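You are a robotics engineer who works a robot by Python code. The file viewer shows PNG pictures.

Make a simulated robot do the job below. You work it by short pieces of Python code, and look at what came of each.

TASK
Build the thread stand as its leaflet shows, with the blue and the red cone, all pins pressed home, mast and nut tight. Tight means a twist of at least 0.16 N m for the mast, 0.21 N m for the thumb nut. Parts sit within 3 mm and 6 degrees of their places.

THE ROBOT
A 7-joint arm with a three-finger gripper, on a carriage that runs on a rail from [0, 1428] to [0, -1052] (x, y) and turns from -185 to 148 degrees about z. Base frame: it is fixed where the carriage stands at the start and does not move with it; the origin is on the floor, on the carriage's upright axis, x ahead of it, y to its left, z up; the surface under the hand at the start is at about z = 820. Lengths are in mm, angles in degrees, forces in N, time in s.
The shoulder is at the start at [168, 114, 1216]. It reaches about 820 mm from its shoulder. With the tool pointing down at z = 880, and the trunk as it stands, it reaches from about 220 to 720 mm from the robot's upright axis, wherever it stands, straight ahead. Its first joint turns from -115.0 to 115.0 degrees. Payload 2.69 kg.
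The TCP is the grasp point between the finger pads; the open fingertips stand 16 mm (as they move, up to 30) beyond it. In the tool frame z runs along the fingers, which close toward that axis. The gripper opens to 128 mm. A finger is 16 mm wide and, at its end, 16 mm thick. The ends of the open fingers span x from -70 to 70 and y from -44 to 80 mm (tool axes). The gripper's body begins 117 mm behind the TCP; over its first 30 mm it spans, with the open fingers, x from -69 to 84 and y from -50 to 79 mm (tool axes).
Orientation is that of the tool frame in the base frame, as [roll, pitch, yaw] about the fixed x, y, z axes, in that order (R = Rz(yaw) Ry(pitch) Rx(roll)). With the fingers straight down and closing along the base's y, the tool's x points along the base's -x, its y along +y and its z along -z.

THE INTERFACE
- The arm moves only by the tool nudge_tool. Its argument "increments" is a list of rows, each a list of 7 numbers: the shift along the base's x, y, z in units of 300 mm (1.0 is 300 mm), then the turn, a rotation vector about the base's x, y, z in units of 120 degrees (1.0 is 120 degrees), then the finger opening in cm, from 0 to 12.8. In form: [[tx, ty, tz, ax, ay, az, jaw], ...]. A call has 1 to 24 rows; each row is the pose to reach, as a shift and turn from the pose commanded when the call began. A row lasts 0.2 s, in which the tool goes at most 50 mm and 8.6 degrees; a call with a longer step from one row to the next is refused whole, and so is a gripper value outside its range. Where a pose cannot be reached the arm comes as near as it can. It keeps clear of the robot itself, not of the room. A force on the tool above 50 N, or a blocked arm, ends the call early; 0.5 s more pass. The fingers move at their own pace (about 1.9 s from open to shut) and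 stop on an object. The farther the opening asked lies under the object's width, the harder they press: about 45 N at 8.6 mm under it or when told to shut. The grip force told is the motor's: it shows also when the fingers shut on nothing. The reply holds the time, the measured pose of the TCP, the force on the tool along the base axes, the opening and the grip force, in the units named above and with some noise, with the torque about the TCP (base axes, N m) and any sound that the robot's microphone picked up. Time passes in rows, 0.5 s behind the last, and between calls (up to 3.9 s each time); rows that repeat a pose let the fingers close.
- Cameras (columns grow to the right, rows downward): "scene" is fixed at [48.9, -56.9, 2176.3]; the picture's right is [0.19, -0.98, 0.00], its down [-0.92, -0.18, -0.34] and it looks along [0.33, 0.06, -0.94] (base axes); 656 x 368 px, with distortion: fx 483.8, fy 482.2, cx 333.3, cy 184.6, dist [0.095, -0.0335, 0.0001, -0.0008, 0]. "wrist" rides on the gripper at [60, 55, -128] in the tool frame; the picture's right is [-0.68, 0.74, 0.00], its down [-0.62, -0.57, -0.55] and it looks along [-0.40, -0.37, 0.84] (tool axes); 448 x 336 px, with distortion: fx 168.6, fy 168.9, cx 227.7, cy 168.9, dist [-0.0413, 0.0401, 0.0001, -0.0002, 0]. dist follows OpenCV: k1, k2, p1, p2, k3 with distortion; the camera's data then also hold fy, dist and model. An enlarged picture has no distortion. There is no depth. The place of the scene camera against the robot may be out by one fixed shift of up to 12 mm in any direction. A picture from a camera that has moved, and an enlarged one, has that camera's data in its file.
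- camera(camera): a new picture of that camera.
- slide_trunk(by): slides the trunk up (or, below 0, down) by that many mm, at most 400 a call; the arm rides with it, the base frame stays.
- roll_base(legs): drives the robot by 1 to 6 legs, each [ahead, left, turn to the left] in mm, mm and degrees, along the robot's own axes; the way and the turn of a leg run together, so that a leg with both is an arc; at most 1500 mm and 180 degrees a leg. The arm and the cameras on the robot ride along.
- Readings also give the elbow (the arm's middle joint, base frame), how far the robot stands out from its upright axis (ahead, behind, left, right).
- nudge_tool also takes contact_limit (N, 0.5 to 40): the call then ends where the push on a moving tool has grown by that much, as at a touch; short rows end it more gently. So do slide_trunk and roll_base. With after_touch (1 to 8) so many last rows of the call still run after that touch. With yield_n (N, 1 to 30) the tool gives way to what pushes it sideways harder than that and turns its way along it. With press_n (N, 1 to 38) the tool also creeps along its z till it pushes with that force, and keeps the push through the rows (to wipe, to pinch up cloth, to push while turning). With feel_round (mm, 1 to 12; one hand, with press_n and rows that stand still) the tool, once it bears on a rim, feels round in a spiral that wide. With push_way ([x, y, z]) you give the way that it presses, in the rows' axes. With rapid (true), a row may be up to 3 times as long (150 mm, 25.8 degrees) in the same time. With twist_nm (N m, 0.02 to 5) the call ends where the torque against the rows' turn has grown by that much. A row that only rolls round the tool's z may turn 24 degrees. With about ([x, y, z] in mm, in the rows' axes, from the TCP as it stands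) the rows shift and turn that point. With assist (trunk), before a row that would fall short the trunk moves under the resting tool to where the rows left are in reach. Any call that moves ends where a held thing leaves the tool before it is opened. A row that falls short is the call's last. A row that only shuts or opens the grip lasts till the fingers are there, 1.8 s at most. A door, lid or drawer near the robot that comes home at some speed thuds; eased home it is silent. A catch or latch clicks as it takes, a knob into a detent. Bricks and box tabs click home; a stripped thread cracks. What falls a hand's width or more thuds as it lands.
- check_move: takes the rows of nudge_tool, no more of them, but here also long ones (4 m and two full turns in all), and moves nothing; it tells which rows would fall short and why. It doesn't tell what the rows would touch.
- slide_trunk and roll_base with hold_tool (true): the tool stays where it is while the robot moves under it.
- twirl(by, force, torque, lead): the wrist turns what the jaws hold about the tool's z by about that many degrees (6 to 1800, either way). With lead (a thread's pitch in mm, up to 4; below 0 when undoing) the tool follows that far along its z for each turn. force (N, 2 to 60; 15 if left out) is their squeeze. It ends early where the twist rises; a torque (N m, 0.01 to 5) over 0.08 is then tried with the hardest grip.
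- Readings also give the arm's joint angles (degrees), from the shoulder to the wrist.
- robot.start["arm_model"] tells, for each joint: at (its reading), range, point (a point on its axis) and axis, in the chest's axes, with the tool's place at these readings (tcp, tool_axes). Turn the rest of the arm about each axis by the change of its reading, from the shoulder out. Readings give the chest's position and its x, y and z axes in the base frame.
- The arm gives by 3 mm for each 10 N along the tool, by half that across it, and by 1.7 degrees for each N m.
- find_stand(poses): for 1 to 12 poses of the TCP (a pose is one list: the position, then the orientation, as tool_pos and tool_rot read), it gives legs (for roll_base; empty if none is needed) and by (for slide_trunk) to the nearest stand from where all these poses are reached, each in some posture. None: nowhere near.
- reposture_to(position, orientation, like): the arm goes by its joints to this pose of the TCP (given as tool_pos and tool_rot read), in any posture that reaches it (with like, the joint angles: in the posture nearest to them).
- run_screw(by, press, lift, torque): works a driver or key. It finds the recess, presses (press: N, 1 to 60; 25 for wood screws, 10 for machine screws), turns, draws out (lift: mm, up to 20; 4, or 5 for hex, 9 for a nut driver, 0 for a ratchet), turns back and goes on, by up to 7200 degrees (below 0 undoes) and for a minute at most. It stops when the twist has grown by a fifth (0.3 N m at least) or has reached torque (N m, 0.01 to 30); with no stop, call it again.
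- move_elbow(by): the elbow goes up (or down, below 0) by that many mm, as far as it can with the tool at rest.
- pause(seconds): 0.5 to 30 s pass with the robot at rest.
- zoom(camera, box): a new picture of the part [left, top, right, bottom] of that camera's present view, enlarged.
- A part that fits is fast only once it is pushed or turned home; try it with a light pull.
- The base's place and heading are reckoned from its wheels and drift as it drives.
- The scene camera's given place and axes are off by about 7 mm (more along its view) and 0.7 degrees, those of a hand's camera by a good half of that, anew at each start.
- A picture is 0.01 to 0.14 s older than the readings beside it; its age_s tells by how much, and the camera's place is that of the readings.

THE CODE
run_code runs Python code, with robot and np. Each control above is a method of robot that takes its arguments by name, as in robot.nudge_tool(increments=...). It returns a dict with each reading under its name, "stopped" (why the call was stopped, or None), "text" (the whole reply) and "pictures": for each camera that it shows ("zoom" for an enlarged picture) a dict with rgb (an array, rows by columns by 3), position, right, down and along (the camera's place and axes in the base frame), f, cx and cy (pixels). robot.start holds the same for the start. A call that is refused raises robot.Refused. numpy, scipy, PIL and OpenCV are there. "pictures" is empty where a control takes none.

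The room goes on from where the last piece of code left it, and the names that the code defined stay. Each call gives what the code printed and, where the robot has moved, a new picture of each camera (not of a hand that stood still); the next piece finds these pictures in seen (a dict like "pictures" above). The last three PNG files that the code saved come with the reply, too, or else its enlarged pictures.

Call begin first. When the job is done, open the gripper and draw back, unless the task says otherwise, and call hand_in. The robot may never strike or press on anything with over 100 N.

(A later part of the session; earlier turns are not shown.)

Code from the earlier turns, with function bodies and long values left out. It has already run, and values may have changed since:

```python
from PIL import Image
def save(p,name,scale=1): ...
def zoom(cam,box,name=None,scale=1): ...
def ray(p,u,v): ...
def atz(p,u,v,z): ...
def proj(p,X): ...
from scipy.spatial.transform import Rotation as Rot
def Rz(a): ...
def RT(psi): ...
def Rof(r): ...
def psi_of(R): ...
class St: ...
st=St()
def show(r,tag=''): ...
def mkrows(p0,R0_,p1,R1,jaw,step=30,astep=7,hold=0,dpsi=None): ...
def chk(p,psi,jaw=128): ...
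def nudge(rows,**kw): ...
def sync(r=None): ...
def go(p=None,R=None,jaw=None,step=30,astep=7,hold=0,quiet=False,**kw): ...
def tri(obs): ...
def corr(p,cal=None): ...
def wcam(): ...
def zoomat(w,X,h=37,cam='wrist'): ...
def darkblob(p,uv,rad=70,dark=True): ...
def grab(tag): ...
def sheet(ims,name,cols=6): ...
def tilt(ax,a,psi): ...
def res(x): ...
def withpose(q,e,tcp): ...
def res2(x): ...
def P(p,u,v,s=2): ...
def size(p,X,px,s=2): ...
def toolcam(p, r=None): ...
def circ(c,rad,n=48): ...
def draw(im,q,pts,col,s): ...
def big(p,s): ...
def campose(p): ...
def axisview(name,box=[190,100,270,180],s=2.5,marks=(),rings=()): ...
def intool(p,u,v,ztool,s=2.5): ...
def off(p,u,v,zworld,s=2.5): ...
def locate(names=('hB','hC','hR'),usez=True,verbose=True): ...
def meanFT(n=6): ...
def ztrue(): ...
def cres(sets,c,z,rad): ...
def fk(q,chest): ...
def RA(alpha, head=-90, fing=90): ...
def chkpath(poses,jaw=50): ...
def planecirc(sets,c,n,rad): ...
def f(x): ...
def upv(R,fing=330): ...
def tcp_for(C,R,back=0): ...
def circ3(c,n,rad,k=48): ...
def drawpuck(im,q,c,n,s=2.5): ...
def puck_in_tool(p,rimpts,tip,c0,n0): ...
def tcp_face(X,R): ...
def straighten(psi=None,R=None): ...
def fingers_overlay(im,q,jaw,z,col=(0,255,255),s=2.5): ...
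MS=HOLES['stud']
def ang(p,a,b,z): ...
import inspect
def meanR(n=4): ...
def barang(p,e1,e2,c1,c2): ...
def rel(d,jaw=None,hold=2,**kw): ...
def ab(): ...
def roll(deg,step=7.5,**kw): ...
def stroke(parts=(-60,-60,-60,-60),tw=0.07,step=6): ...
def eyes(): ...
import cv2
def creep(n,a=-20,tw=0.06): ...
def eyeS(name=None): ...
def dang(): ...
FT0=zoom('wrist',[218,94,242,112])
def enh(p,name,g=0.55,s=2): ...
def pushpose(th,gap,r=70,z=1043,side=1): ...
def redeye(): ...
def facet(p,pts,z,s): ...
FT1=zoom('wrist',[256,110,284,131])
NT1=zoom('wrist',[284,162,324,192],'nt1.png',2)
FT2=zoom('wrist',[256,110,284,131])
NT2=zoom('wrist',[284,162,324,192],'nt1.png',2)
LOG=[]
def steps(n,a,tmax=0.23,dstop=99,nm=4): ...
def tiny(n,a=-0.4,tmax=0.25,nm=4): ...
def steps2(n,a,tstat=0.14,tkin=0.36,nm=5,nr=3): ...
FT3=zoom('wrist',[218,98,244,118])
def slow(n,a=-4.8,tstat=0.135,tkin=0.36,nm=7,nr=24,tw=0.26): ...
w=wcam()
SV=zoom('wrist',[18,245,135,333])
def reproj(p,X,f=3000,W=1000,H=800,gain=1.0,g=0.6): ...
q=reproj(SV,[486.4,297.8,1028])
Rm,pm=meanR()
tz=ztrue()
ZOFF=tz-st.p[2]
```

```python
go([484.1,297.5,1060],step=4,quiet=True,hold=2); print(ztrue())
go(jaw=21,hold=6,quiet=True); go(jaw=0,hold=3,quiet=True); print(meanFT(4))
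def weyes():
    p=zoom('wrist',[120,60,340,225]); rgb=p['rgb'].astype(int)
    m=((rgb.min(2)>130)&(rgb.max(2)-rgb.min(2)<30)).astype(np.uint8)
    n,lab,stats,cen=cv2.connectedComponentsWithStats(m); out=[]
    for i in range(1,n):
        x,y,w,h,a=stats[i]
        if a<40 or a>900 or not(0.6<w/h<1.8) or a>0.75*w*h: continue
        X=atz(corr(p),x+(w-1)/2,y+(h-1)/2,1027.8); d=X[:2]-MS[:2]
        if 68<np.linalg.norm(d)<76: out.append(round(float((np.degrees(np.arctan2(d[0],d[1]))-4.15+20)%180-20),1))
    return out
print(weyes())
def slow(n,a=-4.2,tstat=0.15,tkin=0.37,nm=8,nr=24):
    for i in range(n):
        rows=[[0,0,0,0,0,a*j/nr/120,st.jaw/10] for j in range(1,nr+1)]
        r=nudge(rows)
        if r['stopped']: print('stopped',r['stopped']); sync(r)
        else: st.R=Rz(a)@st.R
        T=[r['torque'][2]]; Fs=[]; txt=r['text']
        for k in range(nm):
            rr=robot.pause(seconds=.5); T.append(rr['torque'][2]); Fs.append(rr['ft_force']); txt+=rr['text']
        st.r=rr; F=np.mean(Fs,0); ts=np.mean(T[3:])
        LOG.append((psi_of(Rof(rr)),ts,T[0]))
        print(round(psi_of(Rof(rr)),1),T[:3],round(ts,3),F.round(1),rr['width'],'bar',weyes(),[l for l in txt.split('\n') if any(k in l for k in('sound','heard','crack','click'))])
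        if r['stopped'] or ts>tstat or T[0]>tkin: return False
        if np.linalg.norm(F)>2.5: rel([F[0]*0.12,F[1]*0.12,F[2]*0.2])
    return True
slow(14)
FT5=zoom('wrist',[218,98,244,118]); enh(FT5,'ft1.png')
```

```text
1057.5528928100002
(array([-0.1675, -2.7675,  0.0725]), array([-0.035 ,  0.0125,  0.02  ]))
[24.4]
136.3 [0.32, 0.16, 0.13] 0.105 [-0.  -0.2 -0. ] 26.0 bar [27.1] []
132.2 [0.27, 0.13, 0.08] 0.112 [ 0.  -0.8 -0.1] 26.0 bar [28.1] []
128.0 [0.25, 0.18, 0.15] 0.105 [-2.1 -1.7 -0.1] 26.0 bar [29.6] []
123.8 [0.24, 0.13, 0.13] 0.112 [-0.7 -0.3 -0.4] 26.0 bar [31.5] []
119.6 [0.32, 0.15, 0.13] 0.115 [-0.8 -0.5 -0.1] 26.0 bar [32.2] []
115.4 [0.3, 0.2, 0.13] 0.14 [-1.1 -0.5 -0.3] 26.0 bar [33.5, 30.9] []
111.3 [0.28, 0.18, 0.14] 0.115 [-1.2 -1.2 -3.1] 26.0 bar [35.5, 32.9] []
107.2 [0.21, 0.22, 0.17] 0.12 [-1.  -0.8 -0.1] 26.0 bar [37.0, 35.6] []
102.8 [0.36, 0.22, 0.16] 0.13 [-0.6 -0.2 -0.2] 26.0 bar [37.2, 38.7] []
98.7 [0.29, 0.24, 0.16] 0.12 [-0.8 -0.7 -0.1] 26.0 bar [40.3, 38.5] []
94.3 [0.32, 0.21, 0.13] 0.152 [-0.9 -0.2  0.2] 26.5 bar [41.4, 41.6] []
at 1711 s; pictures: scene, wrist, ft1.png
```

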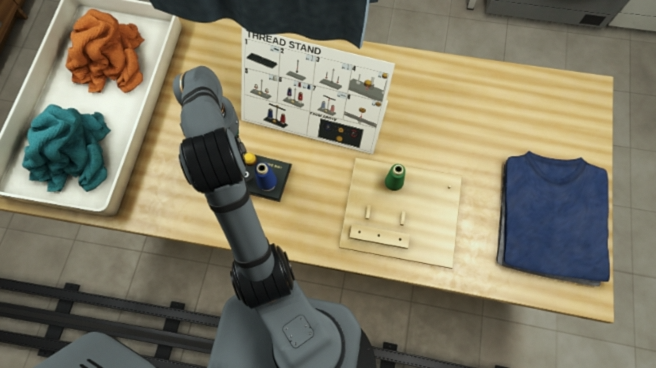

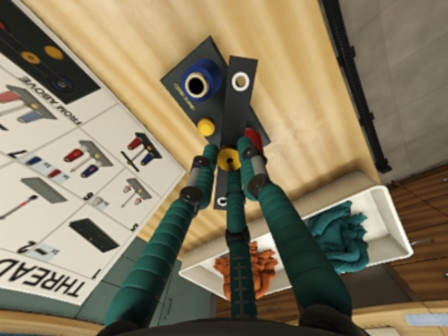

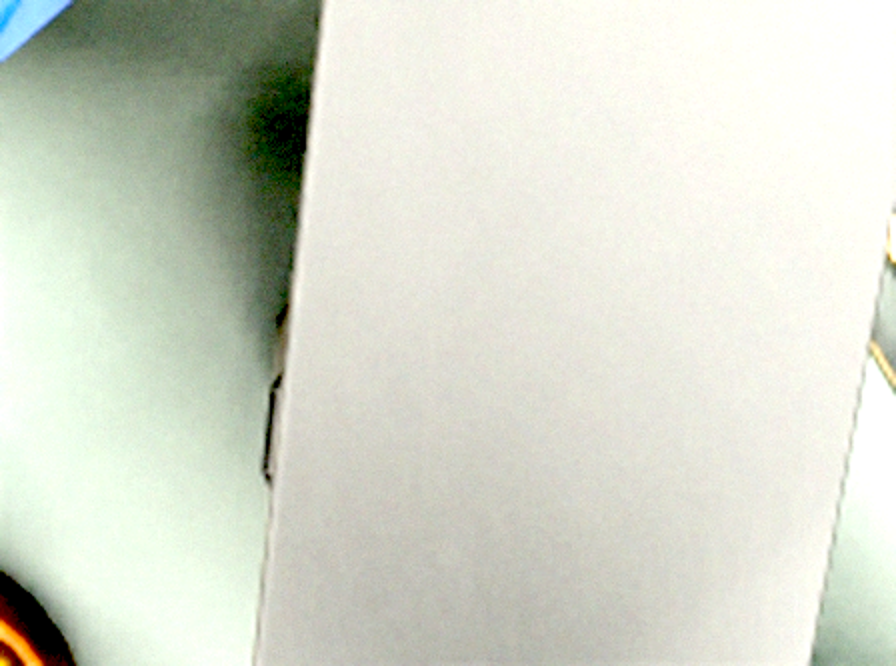

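```python
slow(20,a=-3.0,tstat=0.19,tkin=0.39)
FT5=zoom('wrist',[218,98,244,118]); enh(FT5,'ft1.png')
```

```text
91.5 [0.27, 0.19, 0.15] 0.137 [-1.  -0.6 -0. ] 26.0 bar [42.7, 43.0] []
88.5 [0.3, 0.2, 0.19] 0.143 [-0.4 -0.8  0.2] 25.4 bar [43.6] []
85.6 [0.31, 0.2, 0.17] 0.172 [-0.7 -0.2  0.1] 25.4 bar [44.2] []
82.4 [0.3, 0.17, 0.16] 0.145 [-0.8 -0.4 -0. ] 25.4 bar [45.3] []
79.6 [0.24, 0.19, 0.2] 0.16 [-0.9 -0.7  0.1] 25.4 bar [46.4, 132.7] []
76.7 [0.22, 0.24, 0.19] 0.173 [-0.7 -0.4  0.2] 25.5 bar [47.1, 144.5] []
73.4 [0.27, 0.22, 0.18] 0.167 [-1.1  1.9  0.3] 25.3 bar [48.2] []
71.0 [0.63, 0.64, 0.63] 0.482 [-1.2  2.6  0. ] 25.3 bar [48.1] []
at 1784 s; pictures: scene, wrist, ft1.png
```

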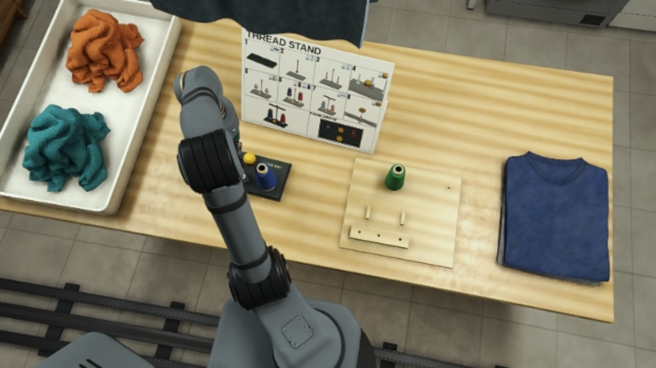

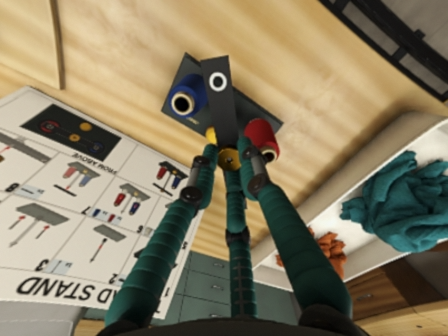

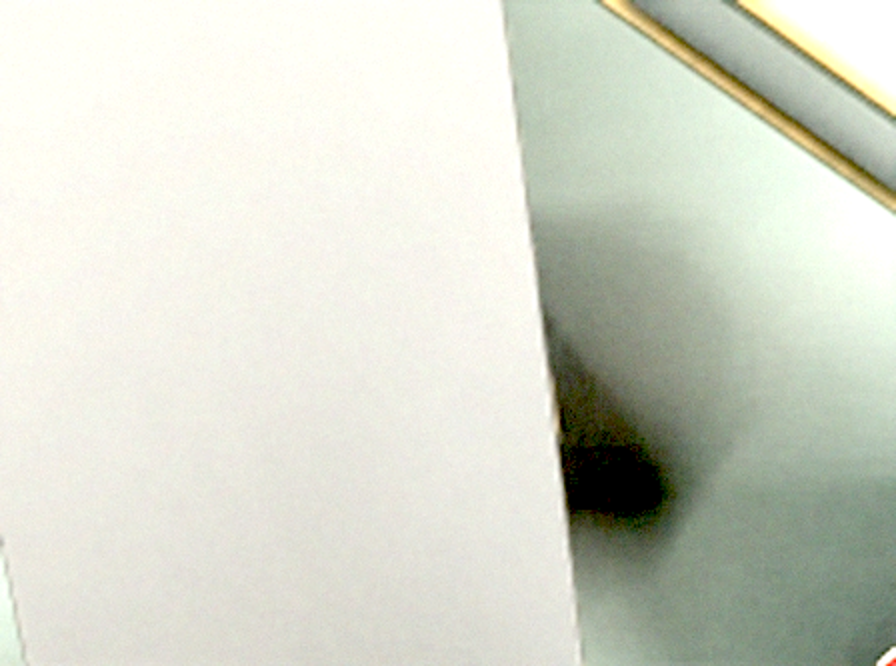

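```python
print(st.r['text'])
for k in range(3): print(meanFT(4))
SE=axisview('nb.png',box=[200,125,260,175],rings=[(18.4,13.75)])
r=nudge([[0,0,0,0,0,0.3/120,st.jaw/10]]); st.R=Rz(0.3)@st.R
print(meanFT(3), weyes())
print(LOG[-3:])
```

```text
time: 1783.8
tool_pos: [483.5, 298.0, 1059.1]
tool_rot: [179.8, 0.1, -109.0]
ft_force: [-0.7, 2.5, 0.2]
mean force: [-1.26, 2.29, 0.57]
torque: [0.03, 0.01, 0.44]
width: 25.3
grasp_force: 43.3
joint angles: [-47.2, 18.2, 25.8, 100.5, -16.8, 62.9, -58.9]
elbow: [302.4, 195.1, 1447.0]
trunk travel left (down, up): [-823.0, 167.0]
robot x, y, heading: [0.1, 4.0, 0.4]
stands out: [549.0, 219.0, 1636.0, 1265.0]
chest position: [0.2, 2.8, 1206.6]
chest axes: [[1.0, 0.0029, 0.0], [-0.0029, 1.0, -0.0005], [0.0, 0.0005, 1.0]]
(array([-1.25  ,  2.4525, -0.1275]), array([ 0.0175, -0.0025,  0.355 ]))
(array([-1.32  ,  2.5525,  0.08  ]), array([ 0.01  , -0.0325,  0.2925]))
(array([-1.37  ,  2.4675,  0.0975]), array([-0.0175, -0.0475,  0.2875]))
(array([-1.1167,  2.4   , -0.0967]), array([-0.02, -0.04,  0.07])) [49.2]
[(np.float64(76.70000000000002), np.float64(0.17333333333333334), 0.22), (np.float64(73.40008726650693), np.float64(0.16666666666666666), 0.27), (np.float64(71.00017453314672), np.float64(0.4816666666666667), 0.63)]
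at 1792 s; pictures: scene, wrist, nb.png
```

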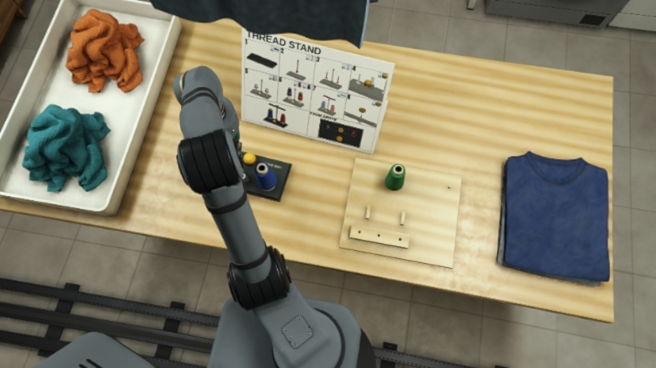

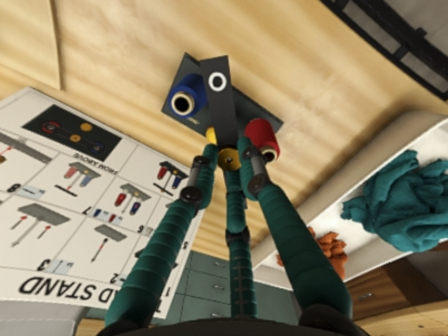

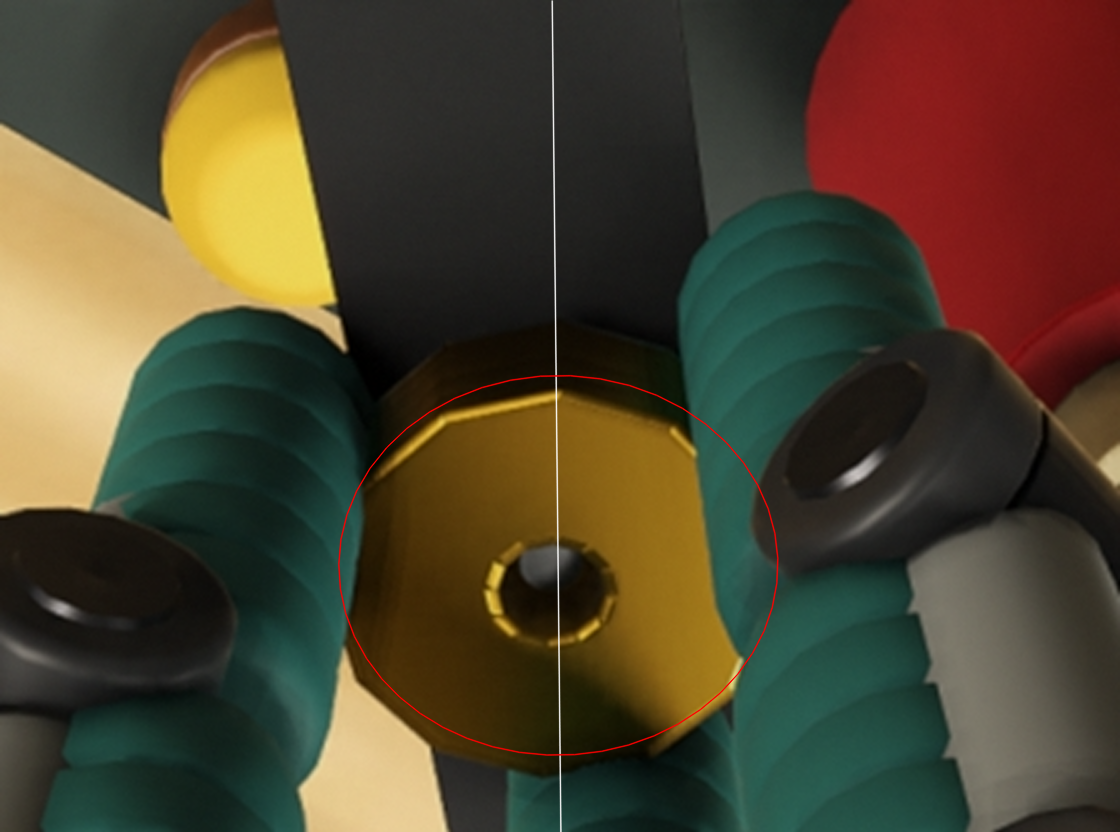

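```python
go(jaw=36,hold=7,quiet=True)
Rm,pm=meanR(); st.R=Rm; st.p=pm; PSI_G=psi_of(Rm); print(pm,PSI_G)
go([484.6,297.8,1100],R=RT(PSI_G),step=8,quiet=True)
go(R=0,quiet=True)
tz=ztrue(); ZOFF=tz-st.p[2]; print(tz,ZOFF,weyes())
BA=zoom('wrist',[130,50,340,208],'ba.png',2.5)
FT6=zoom('wrist',[218,94,242,112]); enh(FT6,'ft1.png')
NT6=zoom('wrist',[213,128,247,154],'nt1.png',2)
```

```text
[ 483.5    298.125 1059.05 ] 70.7
1098.8856026600001 -1.1143973399998686 [48.4, 48.9]
at 1801 s; pictures: scene, wrist, ba.png, ft1.png, nt1.png
```

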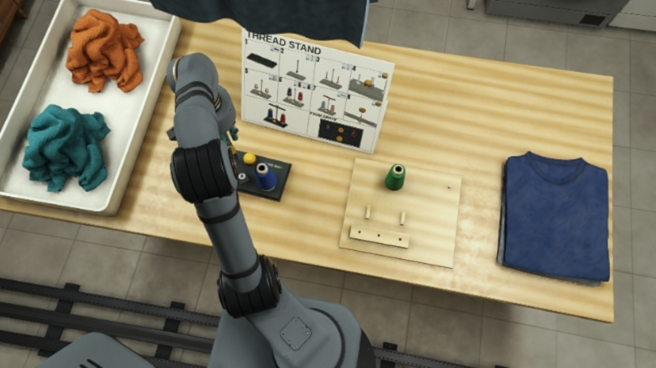

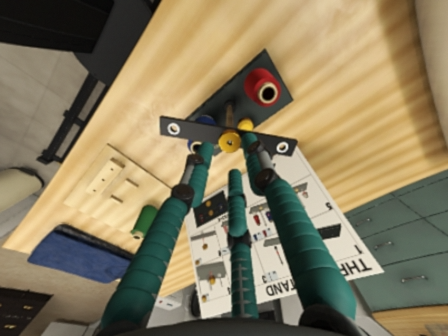

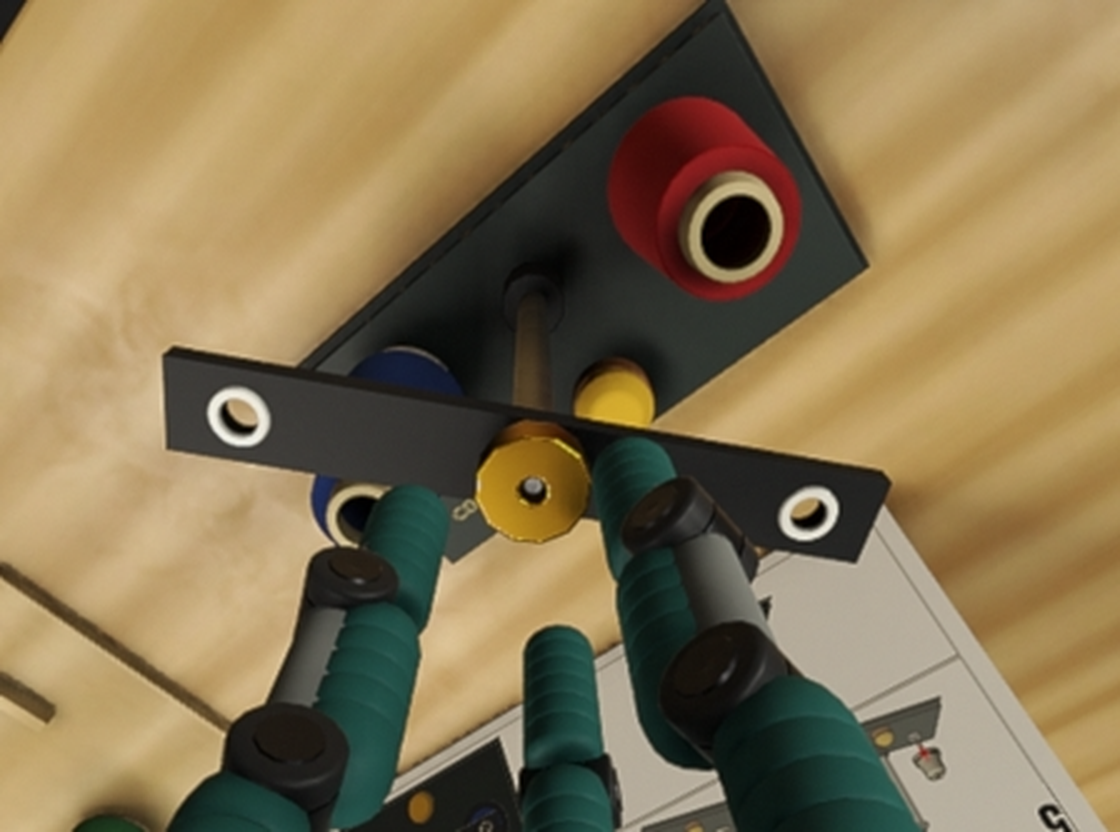

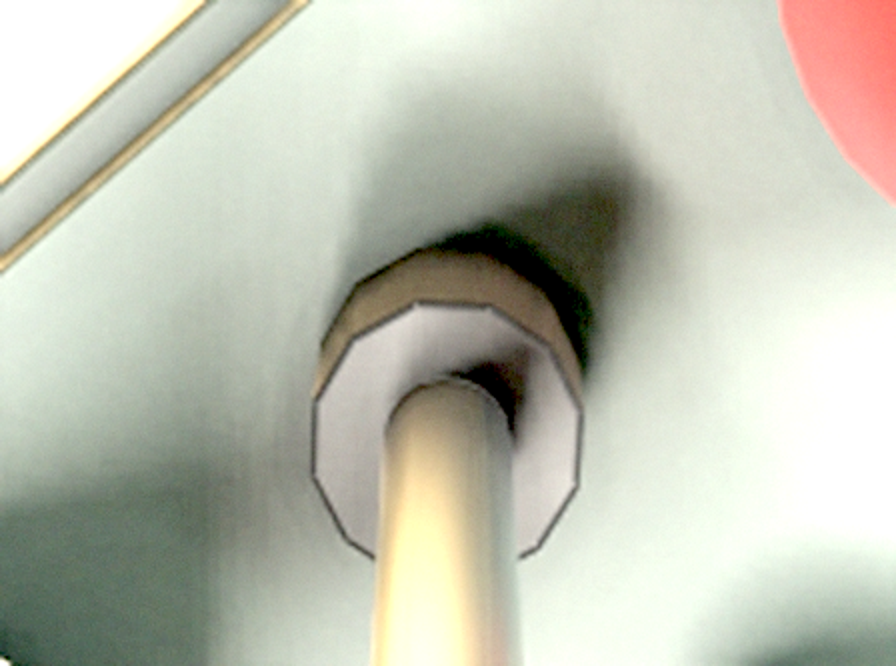

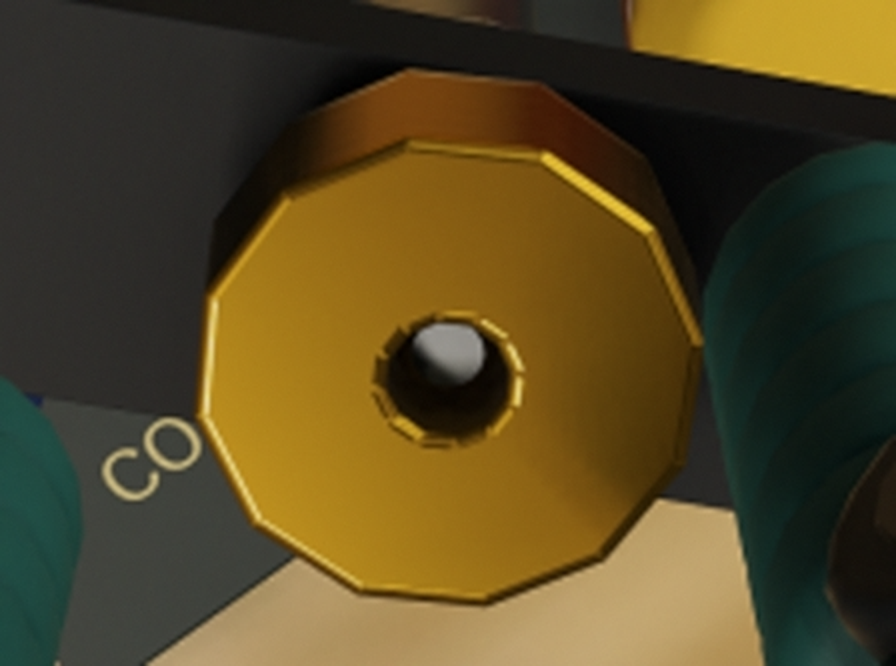

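```python
print('foot',facet(FT6,[(345,539),(313,475),(315,402),(352,338),(416,303),(490,307),(551,347),(580,412),(578,487),(538,548)],862,2))
print('nut',facet(NT6,[(258,522),(200,414),(212,297),(288,196),(408,145),(543,153),(652,230),(699,345),(683,464),(603,558),(489,601),(361,592)],1041,2))
print(ang(BA,(239,416),(809,514),1027.8), ang(BA,(302,365),(690,2),826), ang(BA,(456,562),(868,266),840))
from scipy import ndimage, optimize
def prj(p,X):
    D=np.asarray(X,float)-np.array(p['position']); z=D@np.array(p['along'])
    return p['cx']+p['f']*(D@np.array(p['right']))/z, p['cy']+p['f']*(D@np.array(p['down']))/z
def polyfit12(p,z,R,mode):
    q=corr(p); g=p['rgb'].astype(float).mean(2)
    if mode=='foot':
        g=np.log(g+8); S=ndimage.gaussian_laplace(g,1.2)
    else:
        g=np.log(p['rgb'].astype(float)+15); S=np.sqrt(sum(ndimage.gaussian_gradient_magnitude(g[...,k],1.0)**2 for k in range(3))); S=np.sqrt(S)
    t=np.linspace(0,1,9)[:-1]
    def score(x,S=S):
        cx,cy,ph,r=x; a=np.radians(ph+30*np.arange(13)); V=np.c_[cx+r*np.cos(a),cy+r*np.sin(a)]
        Pp=(V[:-1,None]*(1-t)[None,:,None]+V[1:,None]*t[None,:,None]).reshape(-1,2)
        u,v=prj(q,np.c_[Pp,np.full(len(Pp),z)])
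        return ndimage.map_coordinates(S,[v,u],order=1,mode='constant').mean()
    best=[]
    for dx in np.arange(-3,3.1,0.4):
        for dy in np.arange(-3,3.1,0.4):
            for ph in (0,7.5,15,22.5):
                x=(MS[0]+dx,MS[1]+dy,ph,R); best.append((score(x),x))
    best.sort(key=lambda b:-b[0]); res=[]
    for s,x in best[:8]:
        o=optimize.minimize(lambda x:-score(x),x,method='Nelder-Mead',options=dict(initial_simplex=np.array(x)+np.vstack([np.zeros(4),np.diag([.3,.3,4,.15])]),xatol=.01,fatol=1e-6))
        res.append((o.fun,o.x))
    f,x=min(res,key=lambda r:r[0]); return round(x[2]%30,1),x[:2].round(1).tolist(),round(x[3],2)
for p in (FT0,FT1,FT2,FT3,FT6): print(polyfit12(p,862,12.8,'foot'))
for p in (NT1,NT2,NT6): print(polyfit12(p,1041,13.85,'nut'))
```

```text
foot (np.float64(0.04), array([29.5, 29.8,  0.1,  0.1,  0.3, 29.6, 29.7,  0.8,  0.2,  0.1]), array([485.9, 295.5]), np.float64(12.83))
nut (np.float64(26.59), array([26.3, 25.8, 26.7, 26.5, 27.1, 27.2, 26.8, 26.6, 26.4, 26.1, 27. , 26.5]), array([485.8, 296.2]), np.float64(13.71))
(np.float64(52.808327087544036), array([ 427.3508,  252.8381, 1027.8   ]), array([ 542.1041,  339.9143, 1027.8   ])) (np.float64(2.9619876344549083), array([438.8317, 192.9294, 826.    ]), array([449.9404, 407.6211, 826.    ])) (np.float64(4.018304086673008), array([556.08  , 178.1131, 840.    ]), array([572.1098, 406.3022, 840.    ]))
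(np.float64(6.1), [487.2, 297.7], np.float64(12.85))
(np.float64(8.1), [486.9, 298.4], np.float64(12.81))
(np.float64(3.2), [484.9, 298.9], np.float64(12.83))
(np.float64(29.5), [487.0, 298.7], np.float64(12.87))
(np.float64(29.3), [485.8, 295.6], np.float64(12.81))
(np.float64(21.7), [486.5, 298.3], np.float64(13.98))
(np.float64(25.3), [485.4, 299.1], np.float64(13.7))
(np.float64(26.6), [485.8, 296.3], np.float64(13.85))
at 1801 s; pictures: none, as the robot has not moved
```

```python
TH=52.8
q,ps=pushpose(TH,10,r=46); print(q,ps)
go([q[0],q[1],1100],R=ps,jaw=8,step=15,hold=3,quiet=True)
Rm,pm=meanR(); print(pm,Rm[:,2]); st.R=Rm
go([q[0],q[1],1070],R=ps,jaw=0,step=8,hold=2,quiet=True)
go(q,step=3,contact_limit=3)
F0,T0=meanFT(4); print(F0)
def state():
    w=wcam(); out={}
    for nm,z,R,h in (('foot',862,12.8,13),('nut',1041,13.85,22)):
        u,v=prj(corr(w),np.array([MS[0],MS[1],z]))
        p=zoom('wrist',[int(u-h*4/3),int(v-h),int(u+h*4/3),int(v+h)]); out[nm]=polyfit12(p,z,R,nm); globals()['last_'+nm]=p
    # bar: red-end eye against the nut's centre
    t=np.radians(TH); u,v=prj(corr(w),np.array([MS[0]+72*np.sin(t),MS[1]+72*np.cos(t),1027.8]))
    p=zoom('wrist',[int(u-24),int(v-18),int(u+24),int(v+18)]); globals()['last_eye']=p; rgb=p['rgb'].astype(int)
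    m=((rgb.min(2)>110)&(rgb.max(2)-rgb.min(2)<35)).astype(np.uint8)
    n,lab,stats,cen=cv2.connectedComponentsWithStats(m); out['bar']=np.nan
    for i in range(1,n):
        x,y,ww,hh,a=stats[i]
        if x==0 or y==0 or x+ww>=m.shape[1] or y+hh>=m.shape[0] or a<1500: continue
        X=atz(corr(p),x+(ww-1)/2,y+(hh-1)/2,1027.8); d=X[:2]-np.array(out['nut'][1])
        if 67<np.linalg.norm(d)<77: out['bar']=round(float(np.degrees(np.arctan2(d[0],d[1]))),2)
    return out
print(state())
enh(last_foot,'ft1.png'); save(last_nut,'nt1.png',1); save(last_eye,'ey.png',1)
```

```text
[ 424.2593  301.2124 1043.    ] -22.799999999999997
[ 425.575  300.9   1100.025] [-0.0071  0.0011 -1.    ]
 t 1808.0 pos [ 424.4  300.6 1043. ] psi -22.6 zax [-0.0, 0.004, -1.0] F [-0.5, -0.1, 0.3] T [0.01, 0.02, -0.01] w 2.2 gf 44.7 stop None
   | joints allow a turn about the tool's z of: [140.0, -220.0]
[ 0.0525 -0.175   0.0875]
{'foot': (np.float64(29.9), [487.2, 297.3], np.float64(12.81)), 'nut': (np.float64(26.1), [486.6, 297.5], np.float64(13.77)), 'bar': 51.99}
at 1810 s; pictures: scene, wrist, ft1.png, nt1.png, ey.png
```

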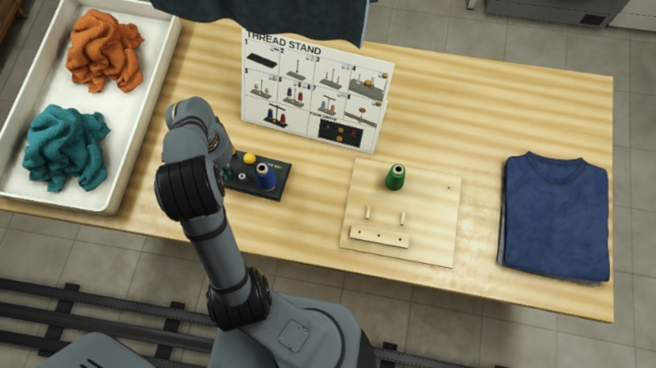

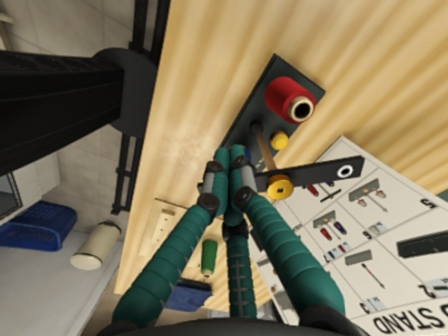

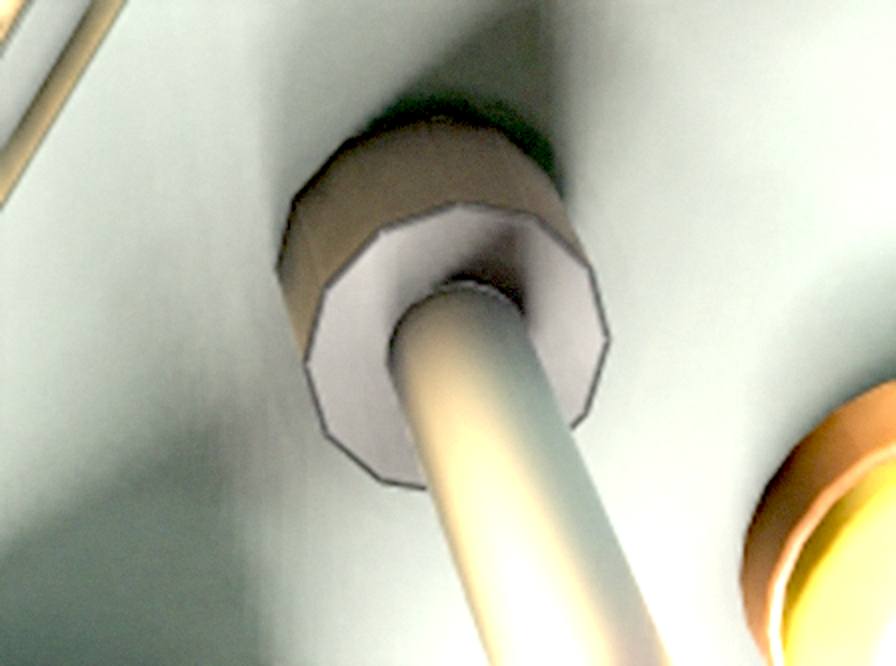

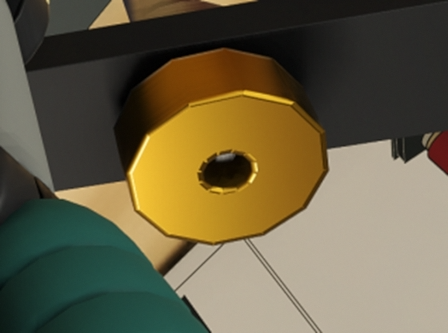

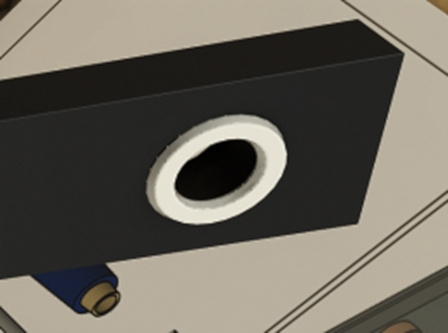

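```python
def fn(F,th):
    t=np.radians(th); return float(np.dot((F-F0)[:2],[-np.cos(t),np.sin(t)]))
def lin(q,ps,nr):
    d=q-st.p; rv=Rot.from_matrix(RT(ps)@st.R.T).as_rotvec(degrees=True)
    rows=[list(d*j/nr/300)+list(rv*j/nr/120)+[st.jaw/10] for j in range(1,nr+1)]
    r=nudge(rows); st.p=q.copy(); st.R=RT(ps); return r
GAP=10
for g in [6,4,3,2.5,2,1.5,1,0.5,0,-0.5,-1,-1.5,-2]:
    q,ps=pushpose(TH,g,r=46); r=lin(q,ps,6); F,Tq=meanFT(1); GAP=g
    print(g,round(fn(np.array(r['ft_force']),TH),2),round(fn(F,TH),2))
    if fn(F,TH)>1.0: break
def creepbar(n,dth=-0.55,fmax=4.3,every=4,r_=46):
    global TH
    for i in range(n):
        TH+=dth; q,ps=pushpose(TH,GAP,r=r_); r=lin(q,ps,24); F,Tq=meanFT(1)
        f=fn(F,TH); s=''
        k=0
        while fn(F,TH)>fmax-0.8 and k<8:
            F,Tq=meanFT(2); k+=1
        if (i+1)%every==0 or i==n-1: s=state()
        print(round(TH,1),round(fn(np.array(r['ft_force']),TH),2),round(f,2),k,round(fn(F,TH),2),(s['foot'][0],s['nut'][0],s['bar']) if s else '')
        if r['stopped'] or fn(F,TH)>fmax-0.8: return False
    return True
creepbar(6,every=2)
```

```text
6 -0.49 0.44
4 -0.11 0.4
3 0.61 0.28
2.5 0.79 -0.11
2 -0.31 0.25
1.5 -0.11 0.69
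1 0.97 0.33
0.5 1.35 1.32
52.2 0.44 0.65 0 0.65 
51.7 0.53 0.68 0 0.68 (np.float64(29.1), np.float64(26.1), 50.84)
51.2 1.95 1.02 0 1.02 
50.6 -0.01 0.11 0 0.11 (np.float64(29.2), np.float64(26.9), 49.4)
50.1 1.32 0.61 0 0.61 
49.5 -0.06 0.58 0 0.58 (np.float64(29.7), np.float64(26.8), 48.69)
at 1858 s; pictures: scene, wrist, 2280_zoom.png, 2281_zoom.png, 2282_zoom.png
```

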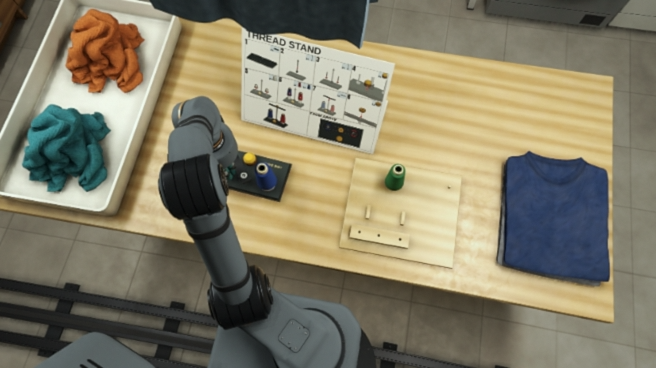

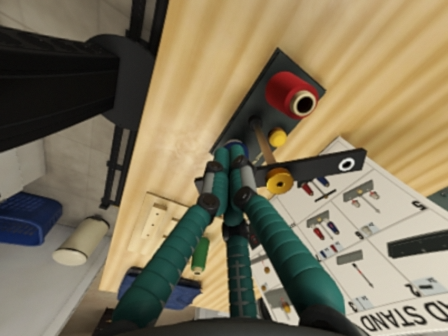

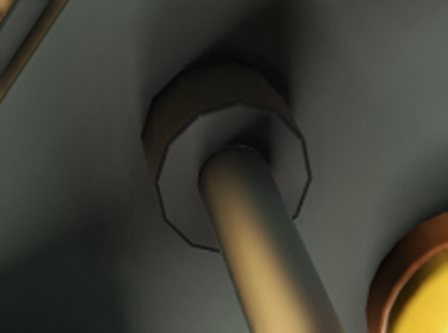

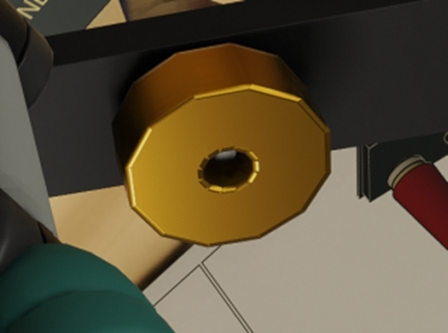

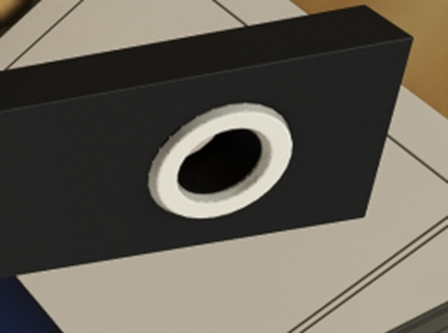

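```python
creepbar(24,dth=-0.85,every=4,fmax=3.8)
save(wcam(),'w.png',2)
```

```text
48.7 1.02 0.88 0 0.88 
47.8 0.33 0.75 0 0.75 
47.0 2.81 1.83 0 1.83 
46.1 0.46 0.49 0 0.49 (np.float64(29.5), np.float64(26.5), 46.29)
45.3 -0.12 0.44 0 0.44 
44.4 1.58 2.0 0 2.0 
43.6 0.3 0.45 0 0.45 
42.7 1.39 2.43 0 2.43 (np.float64(29.1), np.float64(27.1), 42.78)
41.9 0.83 1.6 0 1.6 
41.0 3.1 2.55 0 2.55 
40.1 1.16 1.3 0 1.3 
39.3 1.76 1.31 0 1.31 (np.float64(29.9), np.float64(29.2), 39.65)
38.4 1.47 2.08 0 2.08 
37.6 2.44 1.32 0 1.32 
36.7 1.93 2.02 0 2.02 
35.9 2.9 2.58 0 2.58 (np.float64(1.3), np.float64(0.9), 36.6)
35.0 1.54 1.63 0 1.63 
34.2 2.04 1.95 0 1.95 
33.3 1.67 0.81 0 0.81 
32.5 1.31 1.8 0 1.8 (np.float64(0.1), np.float64(3.4), 33.49)
31.6 0.56 1.67 0 1.67 
30.8 1.47 1.85 0 1.85 
29.9 1.51 1.69 0 1.69 
29.1 0.47 1.01 0 1.01 (np.float64(0.7), np.float64(6.2), 30.47)
at 1990 s; pictures: scene, wrist, w.png
```

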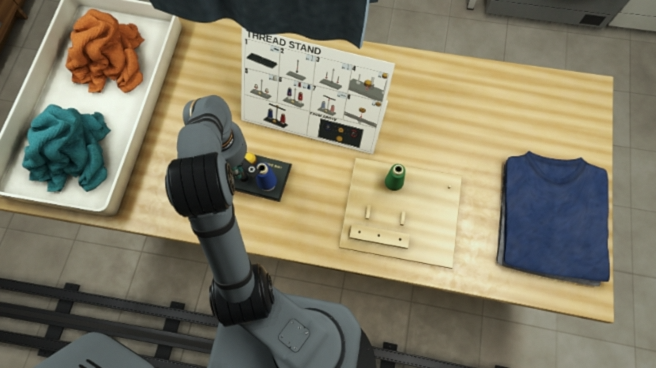

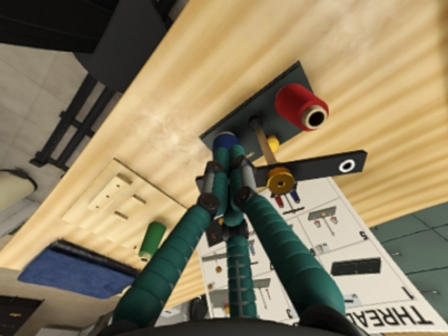

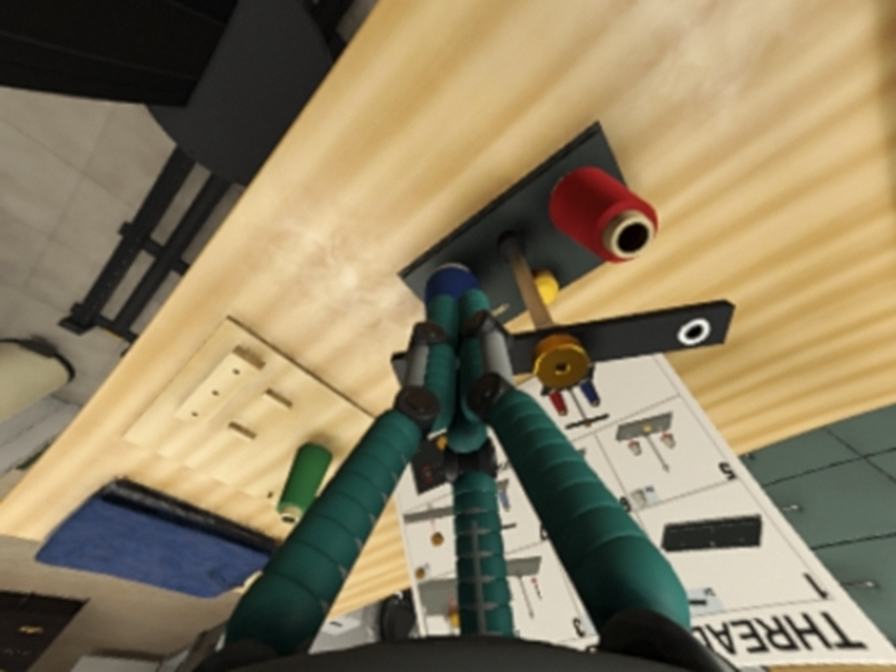

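```python
creepbar(28,dth=-0.85,every=4,fmax=3.8)
save(wcam(),'w.png',2)
```

```text
28.2 1.24 0.95 0 0.95 
27.4 1.92 1.26 0 1.26 
26.5 2.85 2.84 0 2.84 
25.7 2.37 1.72 0 1.72 (np.float64(0.2), np.float64(10.3), 27.25)
24.8 1.23 1.17 0 1.17 
24.0 -0.08 0.61 0 0.61 
23.1 1.68 1.47 0 1.47 
22.3 0.92 1.19 0 1.19 (np.float64(28.9), np.float64(13.3), 23.97)
21.4 1.02 1.82 0 1.82 
20.6 2.35 2.28 0 2.28 
19.7 1.32 1.68 0 1.68 
18.9 1.99 1.97 0 1.97 (np.float64(1.5), np.float64(15.9), 20.46)
18.0 1.91 2.18 0 2.18 
17.2 2.26 1.71 0 1.71 
16.3 2.88 2.34 0 2.34 
15.5 0.02 0.24 0 0.24 (np.float64(29.6), np.float64(19.5), 17.42)
14.6 1.53 2.04 0 2.04 
13.8 2.4 1.69 0 1.69 
12.9 2.2 2.11 0 2.11 
12.1 0.63 1.81 0 1.81 (np.float64(29.7), np.float64(23.3), 14.09)
11.2 0.32 0.57 0 0.57 
10.4 0.67 0.81 0 0.81 
9.5 1.44 1.19 0 1.19 
8.7 0.85 0.71 0 0.71 (np.float64(28.9), np.float64(26.5), 10.63)
7.8 1.42 1.72 0 1.72 
7.0 0.33 1.92 0 1.92 
6.1 2.25 2.53 0 2.53 
5.3 1.32 1.37 0 1.37 (np.float64(0.8), np.float64(0.4), 7.16)
at 2143 s; pictures: scene, wrist, w.png
```

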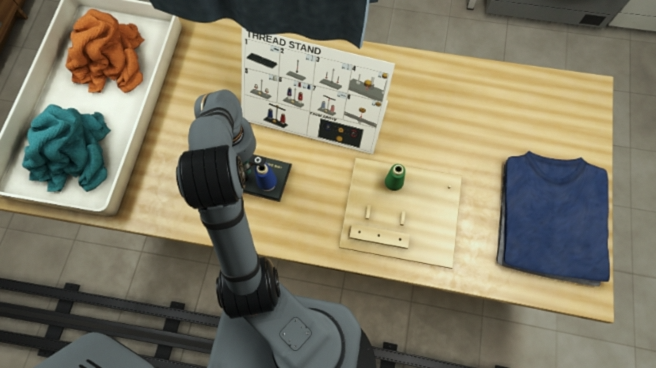

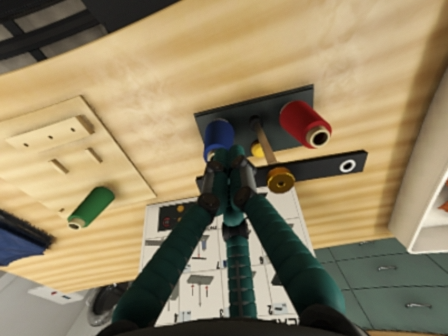

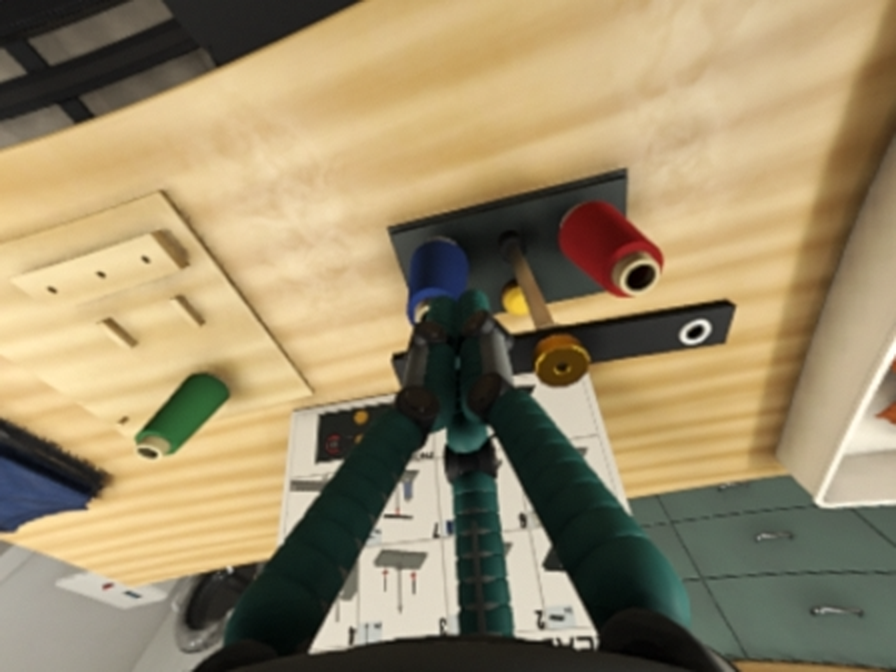

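```python
creepbar(32,dth=-0.85,every=8,fmax=3.8)
save(wcam(),'w.png',2)
```

```text
4.4 1.61 1.66 0 1.66 
3.6 2.25 2.14 0 2.14 
2.7 1.56 1.04 0 1.04 
1.9 1.05 0.8 0 0.8 
1.0 2.44 2.11 0 2.11 
0.2 0.05 0.55 0 0.55 
-0.7 1.66 2.59 0 2.59 
-1.5 0.45 0.36 0 0.36 (np.float64(29.6), np.float64(7.2), 0.62)
-2.4 0.43 0.86 0 0.86 
-3.2 0.65 0.68 0 0.68 
-4.1 2.47 2.18 0 2.18 
-4.9 2.69 2.02 0 2.02 
-5.8 0.94 1.82 0 1.82 
-6.6 0.69 0.39 0 0.39 
-7.5 2.73 1.88 0 1.88 
-8.3 1.87 1.55 0 1.55 (np.float64(29.0), np.float64(13.9), -6.17)
-9.2 2.09 1.79 0 1.79 
-10.0 0.54 0.32 0 0.32 
-10.9 1.71 1.57 0 1.57 
-11.7 2.35 1.48 0 1.48 
-12.6 2.05 1.36 0 1.36 
-13.4 2.81 2.37 0 2.37 
-14.3 1.75 0.86 0 0.86 
-15.1 1.49 1.07 0 1.07 (np.float64(0.2), np.float64(20.3), -12.66)
-16.0 1.09 0.23 0 0.23 
-16.8 1.16 2.07 0 2.07 
-17.7 1.27 1.65 0 1.65 
-18.5 1.86 1.8 0 1.8 
-19.4 1.28 1.77 0 1.77 
-20.2 0.65 1.53 0 1.53 
-21.1 0.88 0.66 0 0.66 
-21.9 1.43 1.45 0 1.45 (np.float64(29.3), np.float64(26.7), -19.6)
at 2316 s; pictures: scene, wrist, w.png
```

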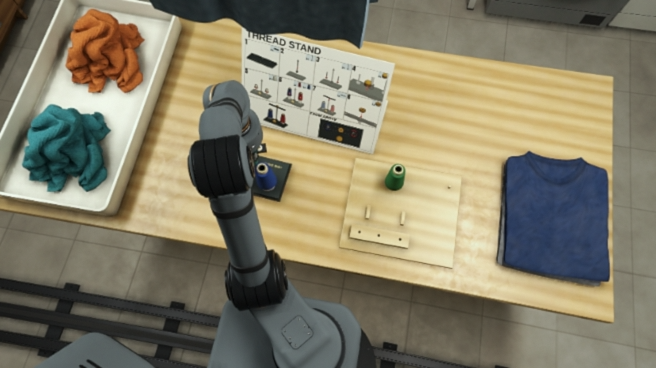

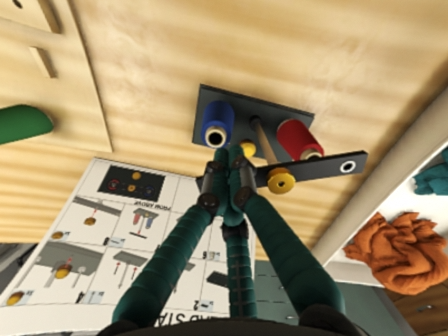

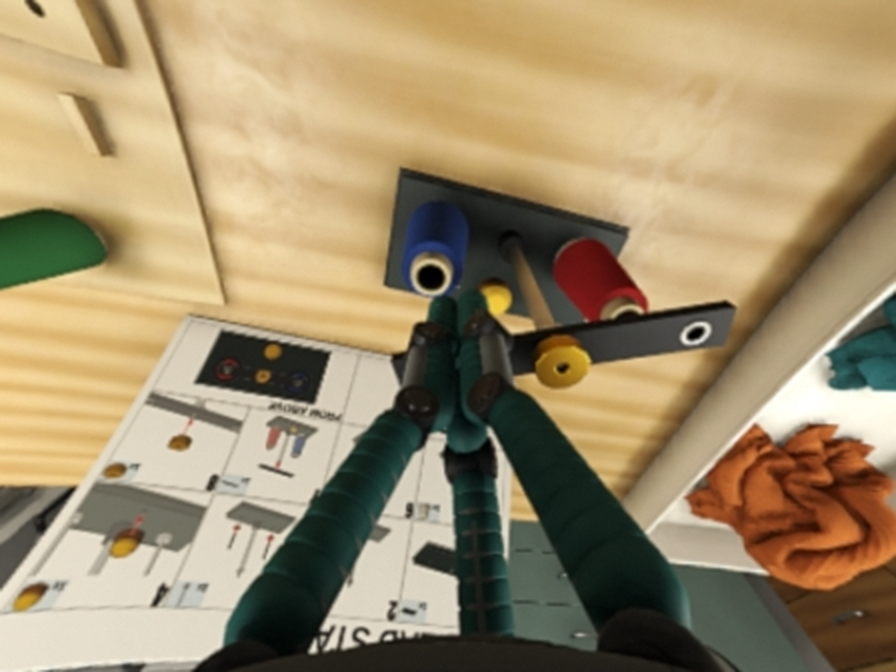

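```python
q,ps=pushpose(TH,7,r=46); go(q,R=ps,step=2,quiet=True)
go([q[0],q[1],1100],step=8,quiet=True)
go([484.3,297.7,1100],R=104,jaw=36,step=12,hold=3,quiet=True)
Rm,pm=meanR(); print(pm,Rm[:,2],psi_of(Rm))
st.R=Rm; go([484.3,297.7,1078],R=104,step=6,quiet=True)
Rm,pm=meanR(); print(pm,Rm[:,2],psi_of(Rm))
tz=ztrue(); ZOFF=tz-st.p[2]; print(tz,ZOFF,dang())
SC=axisview('na.png',box=[200,120,260,170],rings=[(tz-1040.6,13.75)])
```

```text
[ 485.6    296.925 1100.3  ] [-0.0021  0.0013 -1.    ] 103.90008726650692
[ 485.3  297.4 1077.1] [-0.0021  0.0013 -1.    ] 103.90008726650692
1076.254221055 -1.7457789449999837 -25.891218649439374
at 2327 s; pictures: scene, wrist, na.png
```

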